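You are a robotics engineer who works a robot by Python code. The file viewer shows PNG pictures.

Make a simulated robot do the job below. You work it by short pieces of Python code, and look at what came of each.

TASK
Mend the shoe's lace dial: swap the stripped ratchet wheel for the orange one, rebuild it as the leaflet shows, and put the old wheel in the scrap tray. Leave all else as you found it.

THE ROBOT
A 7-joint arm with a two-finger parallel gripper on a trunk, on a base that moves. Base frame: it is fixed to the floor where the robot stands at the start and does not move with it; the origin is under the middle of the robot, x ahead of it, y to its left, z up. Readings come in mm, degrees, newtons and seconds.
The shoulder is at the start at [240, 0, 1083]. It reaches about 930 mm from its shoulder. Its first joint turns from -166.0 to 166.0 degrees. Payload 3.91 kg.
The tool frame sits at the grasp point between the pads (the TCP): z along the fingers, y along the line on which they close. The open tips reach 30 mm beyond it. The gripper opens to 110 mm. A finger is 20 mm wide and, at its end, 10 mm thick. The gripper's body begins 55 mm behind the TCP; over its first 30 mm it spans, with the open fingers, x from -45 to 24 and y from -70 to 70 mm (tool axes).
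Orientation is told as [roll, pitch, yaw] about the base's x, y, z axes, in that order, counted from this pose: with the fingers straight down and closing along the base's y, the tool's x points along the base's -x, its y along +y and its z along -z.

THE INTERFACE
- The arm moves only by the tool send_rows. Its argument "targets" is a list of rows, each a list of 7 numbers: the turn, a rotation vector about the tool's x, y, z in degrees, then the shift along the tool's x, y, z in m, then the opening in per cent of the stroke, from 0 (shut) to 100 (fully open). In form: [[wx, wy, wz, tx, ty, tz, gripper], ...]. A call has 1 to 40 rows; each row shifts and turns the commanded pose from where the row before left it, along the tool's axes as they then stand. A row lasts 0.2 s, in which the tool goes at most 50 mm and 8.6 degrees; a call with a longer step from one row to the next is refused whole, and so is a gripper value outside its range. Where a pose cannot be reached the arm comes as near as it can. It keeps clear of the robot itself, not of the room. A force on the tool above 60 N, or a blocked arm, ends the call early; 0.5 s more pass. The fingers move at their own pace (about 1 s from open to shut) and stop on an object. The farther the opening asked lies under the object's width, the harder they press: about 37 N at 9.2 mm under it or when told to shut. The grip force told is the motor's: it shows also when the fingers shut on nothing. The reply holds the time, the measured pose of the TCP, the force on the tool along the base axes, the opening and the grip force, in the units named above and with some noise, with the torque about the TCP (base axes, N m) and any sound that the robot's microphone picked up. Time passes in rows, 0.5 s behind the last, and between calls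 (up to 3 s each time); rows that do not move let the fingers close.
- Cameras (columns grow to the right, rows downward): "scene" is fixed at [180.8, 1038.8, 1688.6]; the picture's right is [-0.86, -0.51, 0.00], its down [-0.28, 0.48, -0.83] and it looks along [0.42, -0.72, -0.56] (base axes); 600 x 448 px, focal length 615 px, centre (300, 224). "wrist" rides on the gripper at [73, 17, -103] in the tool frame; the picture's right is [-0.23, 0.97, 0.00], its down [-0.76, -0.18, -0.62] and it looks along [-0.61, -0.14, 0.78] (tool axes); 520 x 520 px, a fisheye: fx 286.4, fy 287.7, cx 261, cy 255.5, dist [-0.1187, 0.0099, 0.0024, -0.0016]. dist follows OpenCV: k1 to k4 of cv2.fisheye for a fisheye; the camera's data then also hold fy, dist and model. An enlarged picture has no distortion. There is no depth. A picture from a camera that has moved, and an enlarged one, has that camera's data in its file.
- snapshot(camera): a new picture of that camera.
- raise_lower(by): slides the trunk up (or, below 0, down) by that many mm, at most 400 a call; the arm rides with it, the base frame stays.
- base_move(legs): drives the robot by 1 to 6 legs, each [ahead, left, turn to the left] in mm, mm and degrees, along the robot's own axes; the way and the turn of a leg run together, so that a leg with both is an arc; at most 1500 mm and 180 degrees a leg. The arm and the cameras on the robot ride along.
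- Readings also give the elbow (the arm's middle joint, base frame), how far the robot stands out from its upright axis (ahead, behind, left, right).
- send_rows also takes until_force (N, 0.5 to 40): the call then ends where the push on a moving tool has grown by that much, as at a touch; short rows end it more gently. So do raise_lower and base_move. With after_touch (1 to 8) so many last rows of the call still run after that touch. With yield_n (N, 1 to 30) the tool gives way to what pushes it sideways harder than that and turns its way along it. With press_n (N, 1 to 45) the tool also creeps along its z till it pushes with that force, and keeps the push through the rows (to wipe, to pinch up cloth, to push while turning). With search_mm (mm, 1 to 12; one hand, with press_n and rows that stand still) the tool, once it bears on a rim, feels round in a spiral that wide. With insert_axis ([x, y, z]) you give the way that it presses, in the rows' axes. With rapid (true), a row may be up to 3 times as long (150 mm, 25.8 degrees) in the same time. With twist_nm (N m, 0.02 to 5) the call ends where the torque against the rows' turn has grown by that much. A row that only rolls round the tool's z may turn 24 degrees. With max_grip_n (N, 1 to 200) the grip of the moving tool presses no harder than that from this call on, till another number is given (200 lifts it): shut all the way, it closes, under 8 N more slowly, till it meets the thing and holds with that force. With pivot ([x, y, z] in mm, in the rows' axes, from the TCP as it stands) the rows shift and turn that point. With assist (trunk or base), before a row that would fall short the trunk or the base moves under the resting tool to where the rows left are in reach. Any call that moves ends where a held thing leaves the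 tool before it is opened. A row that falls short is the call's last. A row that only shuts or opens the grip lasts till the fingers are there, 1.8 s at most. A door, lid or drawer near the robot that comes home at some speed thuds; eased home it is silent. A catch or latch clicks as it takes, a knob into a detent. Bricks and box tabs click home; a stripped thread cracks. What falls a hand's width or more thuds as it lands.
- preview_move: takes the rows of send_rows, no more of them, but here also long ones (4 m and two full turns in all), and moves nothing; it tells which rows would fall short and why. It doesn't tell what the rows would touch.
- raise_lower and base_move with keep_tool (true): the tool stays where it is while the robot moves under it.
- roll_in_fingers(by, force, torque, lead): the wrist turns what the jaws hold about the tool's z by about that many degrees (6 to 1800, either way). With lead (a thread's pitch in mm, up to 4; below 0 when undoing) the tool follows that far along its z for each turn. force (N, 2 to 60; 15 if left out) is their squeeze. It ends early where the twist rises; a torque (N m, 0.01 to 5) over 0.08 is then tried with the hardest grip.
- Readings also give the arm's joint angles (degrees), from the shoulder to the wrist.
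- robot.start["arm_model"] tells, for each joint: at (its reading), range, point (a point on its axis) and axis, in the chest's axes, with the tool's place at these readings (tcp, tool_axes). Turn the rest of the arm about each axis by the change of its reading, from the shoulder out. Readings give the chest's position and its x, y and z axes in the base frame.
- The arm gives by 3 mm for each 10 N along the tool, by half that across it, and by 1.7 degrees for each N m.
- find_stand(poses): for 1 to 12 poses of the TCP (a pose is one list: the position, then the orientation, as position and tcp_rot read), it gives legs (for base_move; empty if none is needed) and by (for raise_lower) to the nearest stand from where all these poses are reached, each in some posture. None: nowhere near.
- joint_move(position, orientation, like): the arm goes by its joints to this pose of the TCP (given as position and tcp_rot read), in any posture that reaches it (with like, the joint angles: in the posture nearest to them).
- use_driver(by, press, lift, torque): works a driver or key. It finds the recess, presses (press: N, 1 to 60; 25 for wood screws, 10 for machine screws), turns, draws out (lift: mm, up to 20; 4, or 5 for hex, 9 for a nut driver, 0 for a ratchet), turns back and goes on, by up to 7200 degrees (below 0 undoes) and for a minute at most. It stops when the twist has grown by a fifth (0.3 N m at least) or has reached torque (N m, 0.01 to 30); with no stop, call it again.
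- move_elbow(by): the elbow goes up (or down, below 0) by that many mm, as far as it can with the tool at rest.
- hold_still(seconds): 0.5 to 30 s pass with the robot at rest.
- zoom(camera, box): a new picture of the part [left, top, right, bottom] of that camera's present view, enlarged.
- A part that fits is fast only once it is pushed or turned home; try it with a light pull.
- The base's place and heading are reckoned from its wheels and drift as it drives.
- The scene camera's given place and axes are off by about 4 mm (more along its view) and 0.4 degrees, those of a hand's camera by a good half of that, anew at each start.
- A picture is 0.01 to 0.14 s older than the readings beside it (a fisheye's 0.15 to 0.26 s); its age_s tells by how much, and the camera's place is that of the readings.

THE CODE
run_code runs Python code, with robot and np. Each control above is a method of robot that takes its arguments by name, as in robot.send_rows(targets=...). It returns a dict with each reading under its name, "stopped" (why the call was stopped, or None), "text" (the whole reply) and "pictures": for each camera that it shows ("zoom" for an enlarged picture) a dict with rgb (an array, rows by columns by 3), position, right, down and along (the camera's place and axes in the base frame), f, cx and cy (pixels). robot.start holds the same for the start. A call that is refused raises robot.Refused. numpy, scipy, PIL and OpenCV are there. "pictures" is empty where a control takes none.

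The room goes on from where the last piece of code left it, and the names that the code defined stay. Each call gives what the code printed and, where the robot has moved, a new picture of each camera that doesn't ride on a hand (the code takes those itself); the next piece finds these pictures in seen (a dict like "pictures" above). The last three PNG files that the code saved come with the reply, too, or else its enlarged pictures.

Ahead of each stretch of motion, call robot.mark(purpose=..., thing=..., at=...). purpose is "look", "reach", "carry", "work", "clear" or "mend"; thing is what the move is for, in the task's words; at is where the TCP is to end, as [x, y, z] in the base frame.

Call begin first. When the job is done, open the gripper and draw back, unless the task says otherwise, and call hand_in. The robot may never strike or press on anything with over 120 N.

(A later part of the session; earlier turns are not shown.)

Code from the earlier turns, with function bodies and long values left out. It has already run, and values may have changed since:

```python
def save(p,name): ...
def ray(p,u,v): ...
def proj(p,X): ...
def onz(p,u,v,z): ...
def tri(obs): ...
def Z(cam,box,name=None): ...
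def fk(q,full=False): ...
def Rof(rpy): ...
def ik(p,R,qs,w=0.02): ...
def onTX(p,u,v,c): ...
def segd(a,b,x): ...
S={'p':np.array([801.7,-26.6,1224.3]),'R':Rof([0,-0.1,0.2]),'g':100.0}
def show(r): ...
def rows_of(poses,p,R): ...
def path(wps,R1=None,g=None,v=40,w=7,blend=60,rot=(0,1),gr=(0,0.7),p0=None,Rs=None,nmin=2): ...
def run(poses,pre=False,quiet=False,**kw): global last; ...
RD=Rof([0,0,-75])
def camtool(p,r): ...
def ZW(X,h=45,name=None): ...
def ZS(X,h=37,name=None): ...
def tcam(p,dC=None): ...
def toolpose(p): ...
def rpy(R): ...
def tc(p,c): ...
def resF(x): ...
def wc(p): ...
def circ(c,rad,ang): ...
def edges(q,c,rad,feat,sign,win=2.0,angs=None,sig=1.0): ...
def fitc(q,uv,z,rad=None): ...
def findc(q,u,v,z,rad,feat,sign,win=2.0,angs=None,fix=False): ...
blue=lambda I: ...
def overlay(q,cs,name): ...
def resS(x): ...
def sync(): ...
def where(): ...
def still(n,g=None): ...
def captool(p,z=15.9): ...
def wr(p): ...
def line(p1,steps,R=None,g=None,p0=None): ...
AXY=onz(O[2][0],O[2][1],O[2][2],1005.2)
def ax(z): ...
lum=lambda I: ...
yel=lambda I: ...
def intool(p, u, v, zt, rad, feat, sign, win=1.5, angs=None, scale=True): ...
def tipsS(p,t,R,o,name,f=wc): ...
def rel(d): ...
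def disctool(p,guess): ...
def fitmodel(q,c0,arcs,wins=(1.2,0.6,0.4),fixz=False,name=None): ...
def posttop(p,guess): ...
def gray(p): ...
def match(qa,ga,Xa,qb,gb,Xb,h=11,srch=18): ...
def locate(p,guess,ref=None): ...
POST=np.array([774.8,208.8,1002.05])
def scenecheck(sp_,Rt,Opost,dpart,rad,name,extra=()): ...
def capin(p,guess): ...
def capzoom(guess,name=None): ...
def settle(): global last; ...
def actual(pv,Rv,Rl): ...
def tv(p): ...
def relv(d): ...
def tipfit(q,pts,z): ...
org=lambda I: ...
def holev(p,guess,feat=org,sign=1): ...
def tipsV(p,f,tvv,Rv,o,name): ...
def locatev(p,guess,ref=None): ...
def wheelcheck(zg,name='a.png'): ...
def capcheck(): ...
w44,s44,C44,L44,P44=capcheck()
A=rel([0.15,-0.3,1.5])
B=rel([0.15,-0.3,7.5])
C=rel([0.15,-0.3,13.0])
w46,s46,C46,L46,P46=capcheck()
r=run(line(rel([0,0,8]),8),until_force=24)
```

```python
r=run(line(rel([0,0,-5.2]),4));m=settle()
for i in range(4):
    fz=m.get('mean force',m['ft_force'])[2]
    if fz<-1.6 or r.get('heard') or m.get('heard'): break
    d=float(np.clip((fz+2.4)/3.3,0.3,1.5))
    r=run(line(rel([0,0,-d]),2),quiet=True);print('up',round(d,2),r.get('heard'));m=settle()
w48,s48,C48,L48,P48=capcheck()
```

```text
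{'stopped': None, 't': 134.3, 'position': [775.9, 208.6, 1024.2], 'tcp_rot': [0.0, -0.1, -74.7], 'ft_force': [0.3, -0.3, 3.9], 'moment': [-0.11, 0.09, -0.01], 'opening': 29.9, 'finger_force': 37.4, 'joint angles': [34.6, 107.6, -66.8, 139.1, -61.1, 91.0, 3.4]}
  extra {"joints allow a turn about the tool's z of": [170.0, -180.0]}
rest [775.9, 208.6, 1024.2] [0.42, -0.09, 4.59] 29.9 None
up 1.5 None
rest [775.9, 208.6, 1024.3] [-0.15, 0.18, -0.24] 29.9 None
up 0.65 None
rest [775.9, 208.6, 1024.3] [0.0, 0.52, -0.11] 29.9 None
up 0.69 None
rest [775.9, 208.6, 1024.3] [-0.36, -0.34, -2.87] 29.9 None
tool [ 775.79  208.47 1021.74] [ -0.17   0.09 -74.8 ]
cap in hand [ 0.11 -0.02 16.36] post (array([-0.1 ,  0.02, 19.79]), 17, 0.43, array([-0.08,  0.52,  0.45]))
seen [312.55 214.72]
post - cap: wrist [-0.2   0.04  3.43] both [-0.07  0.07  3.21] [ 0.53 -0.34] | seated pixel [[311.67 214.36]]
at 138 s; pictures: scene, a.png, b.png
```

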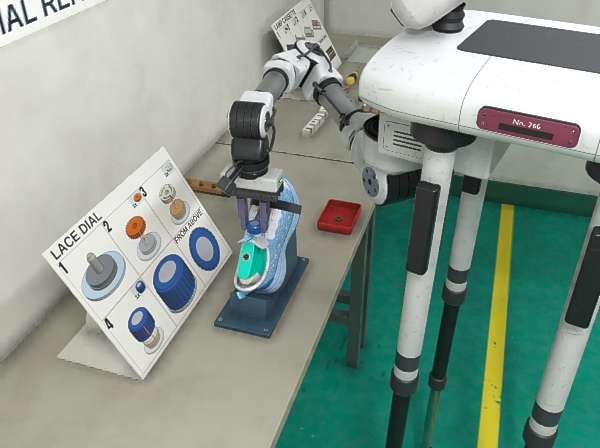

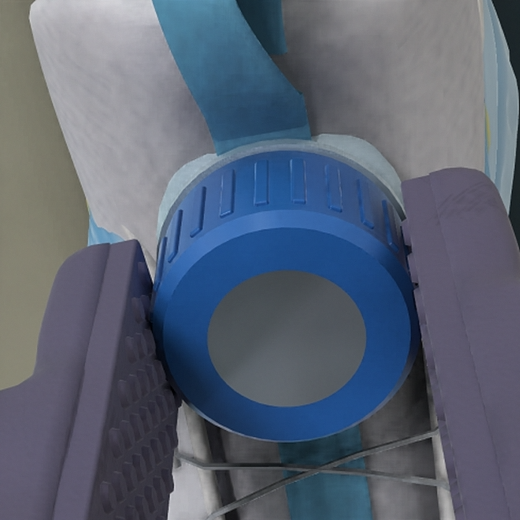

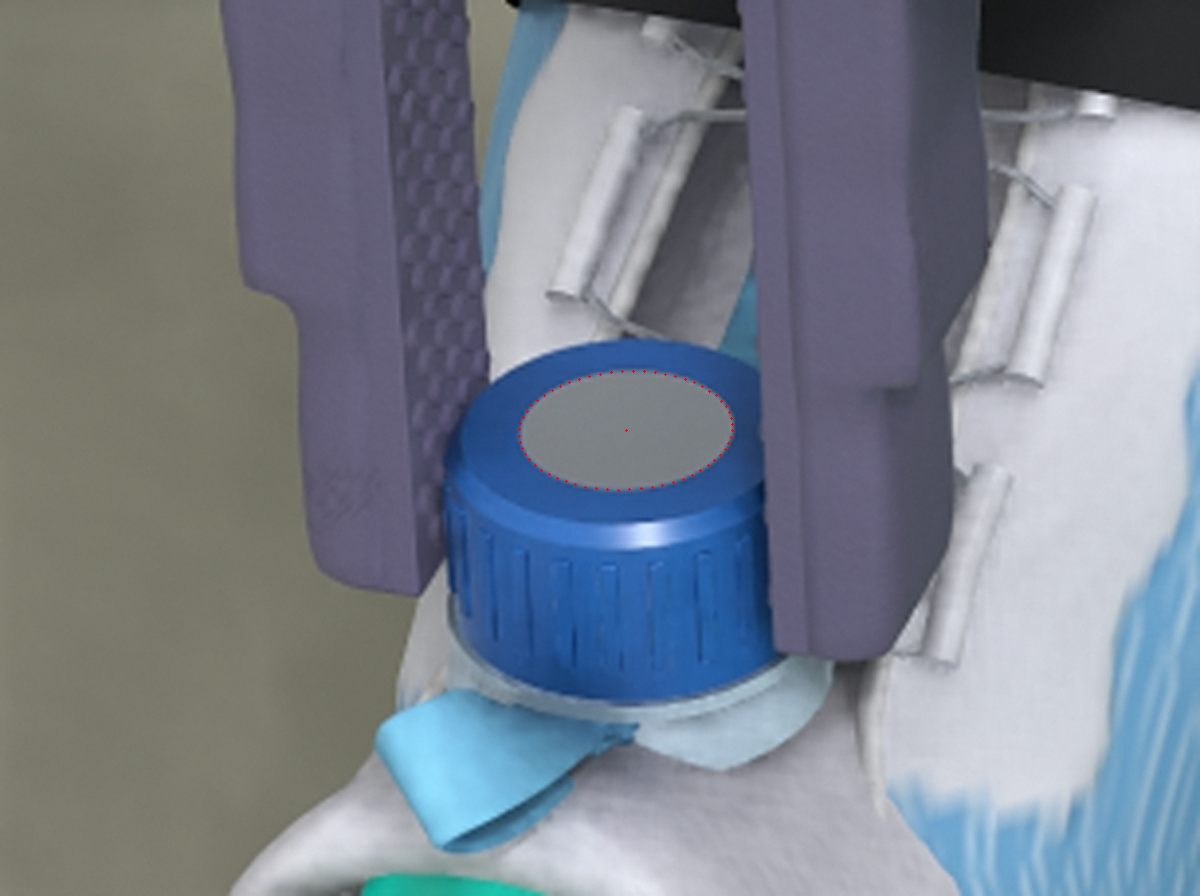

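```python
robot.mark(purpose='clear',thing='lace dial cap',at=[785,205,1150])
A=rel([0,0,1.0])
r=run([(A,S['R'],0)]+[(A,S['R'],45)]*5)
if not r.get('heard'):
    S['p']=np.array([775.2,208.6,1021.6])
    r=run(path([[775.2,208.6,1080],[785,205,1150]],g=70,gr=(0.2,0.9)));settle()
sF=Z('scene',[225,205,285,250],'a.png')
q=wc(sF);print('cap now',findc(q,296,181,1005.2,9,blue,1),'at start',AXY)
ZS([772,-160,820],25,'b.png');save(robot.snapshot(camera='wrist')['pictures']['wrist'],'c.png')
```

```text
{'stopped': None, 't': 139.7, 'position': [775.9, 208.6, 1024.2], 'tcp_rot': [0.0, -0.1, -74.7], 'ft_force': [0.1, -0.5, -0.4], 'moment': [-0.03, 0.0, -0.02], 'opening': 49.9, 'finger_force': 0.0, 'joint angles': [34.6, 107.6, -66.8, 139.2, -61.1, 91.0, 3.4]}
  extra {'mean force': [-0.2, -0.18, -0.24], "joints allow a turn about the tool's z of": [170.0, -180.0]}
{'stopped': None, 't': 141.1, 'position': [783.1, 203.3, 1152.7], 'tcp_rot': [-0.1, 0.2, -75.0], 'ft_force': [0.8, 0.1, 0.2], 'moment': [0.01, -0.04, 0.0], 'opening': 76.6, 'finger_force': 0.0, 'joint angles': [35.2, 114.2, -51.4, 124.9, -47.2, 103.3, -1.1]}
  extra {"joints allow a turn about the tool's z of": [180.0, -180.0]}
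rest [783.0, 203.4, 1152.2] [-0.22, -0.36, 0.25] 76.6 None
cap now (array([ 774.97,  208.81, 1005.2 ]), np.float64(9.04628848157659), 0.03818187587443678) at start [ 774.98  208.9  1005.2 ]
at 142 s; pictures: scene, a.png, b.png, c.png
```

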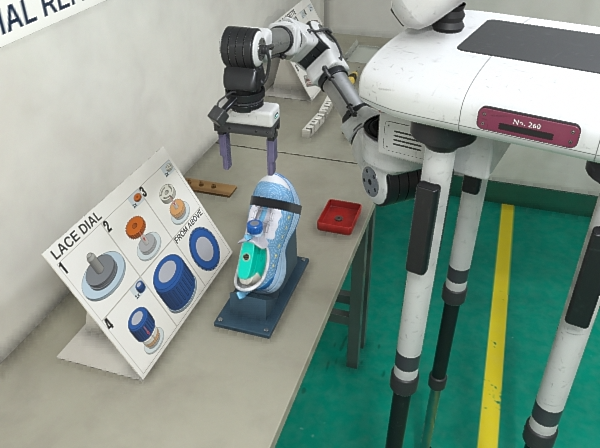

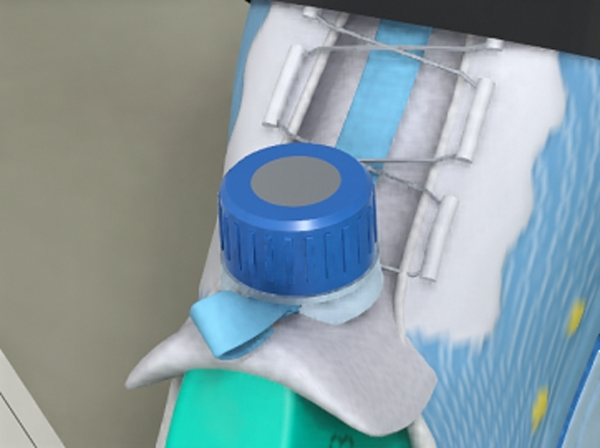

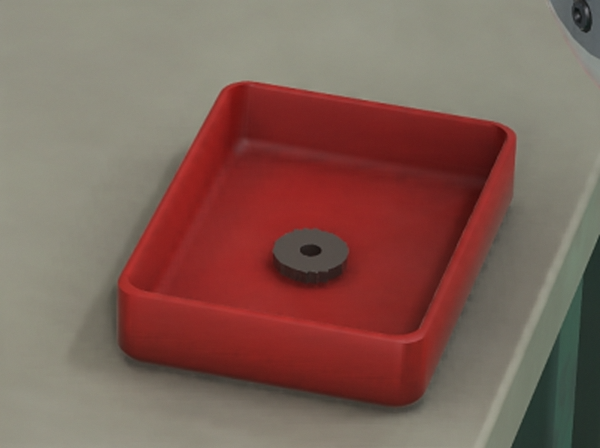

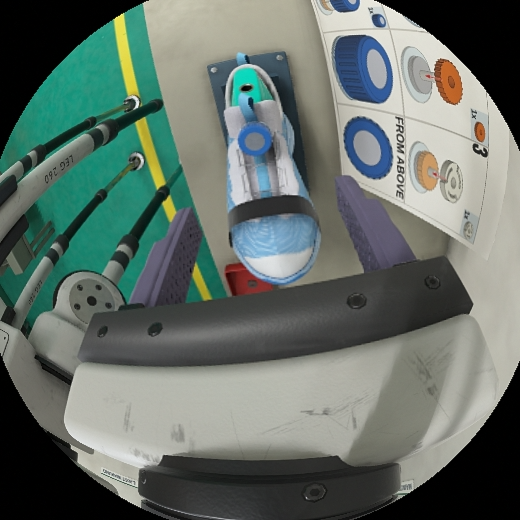

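Request:
hand_in()

```text
Handed in.
```

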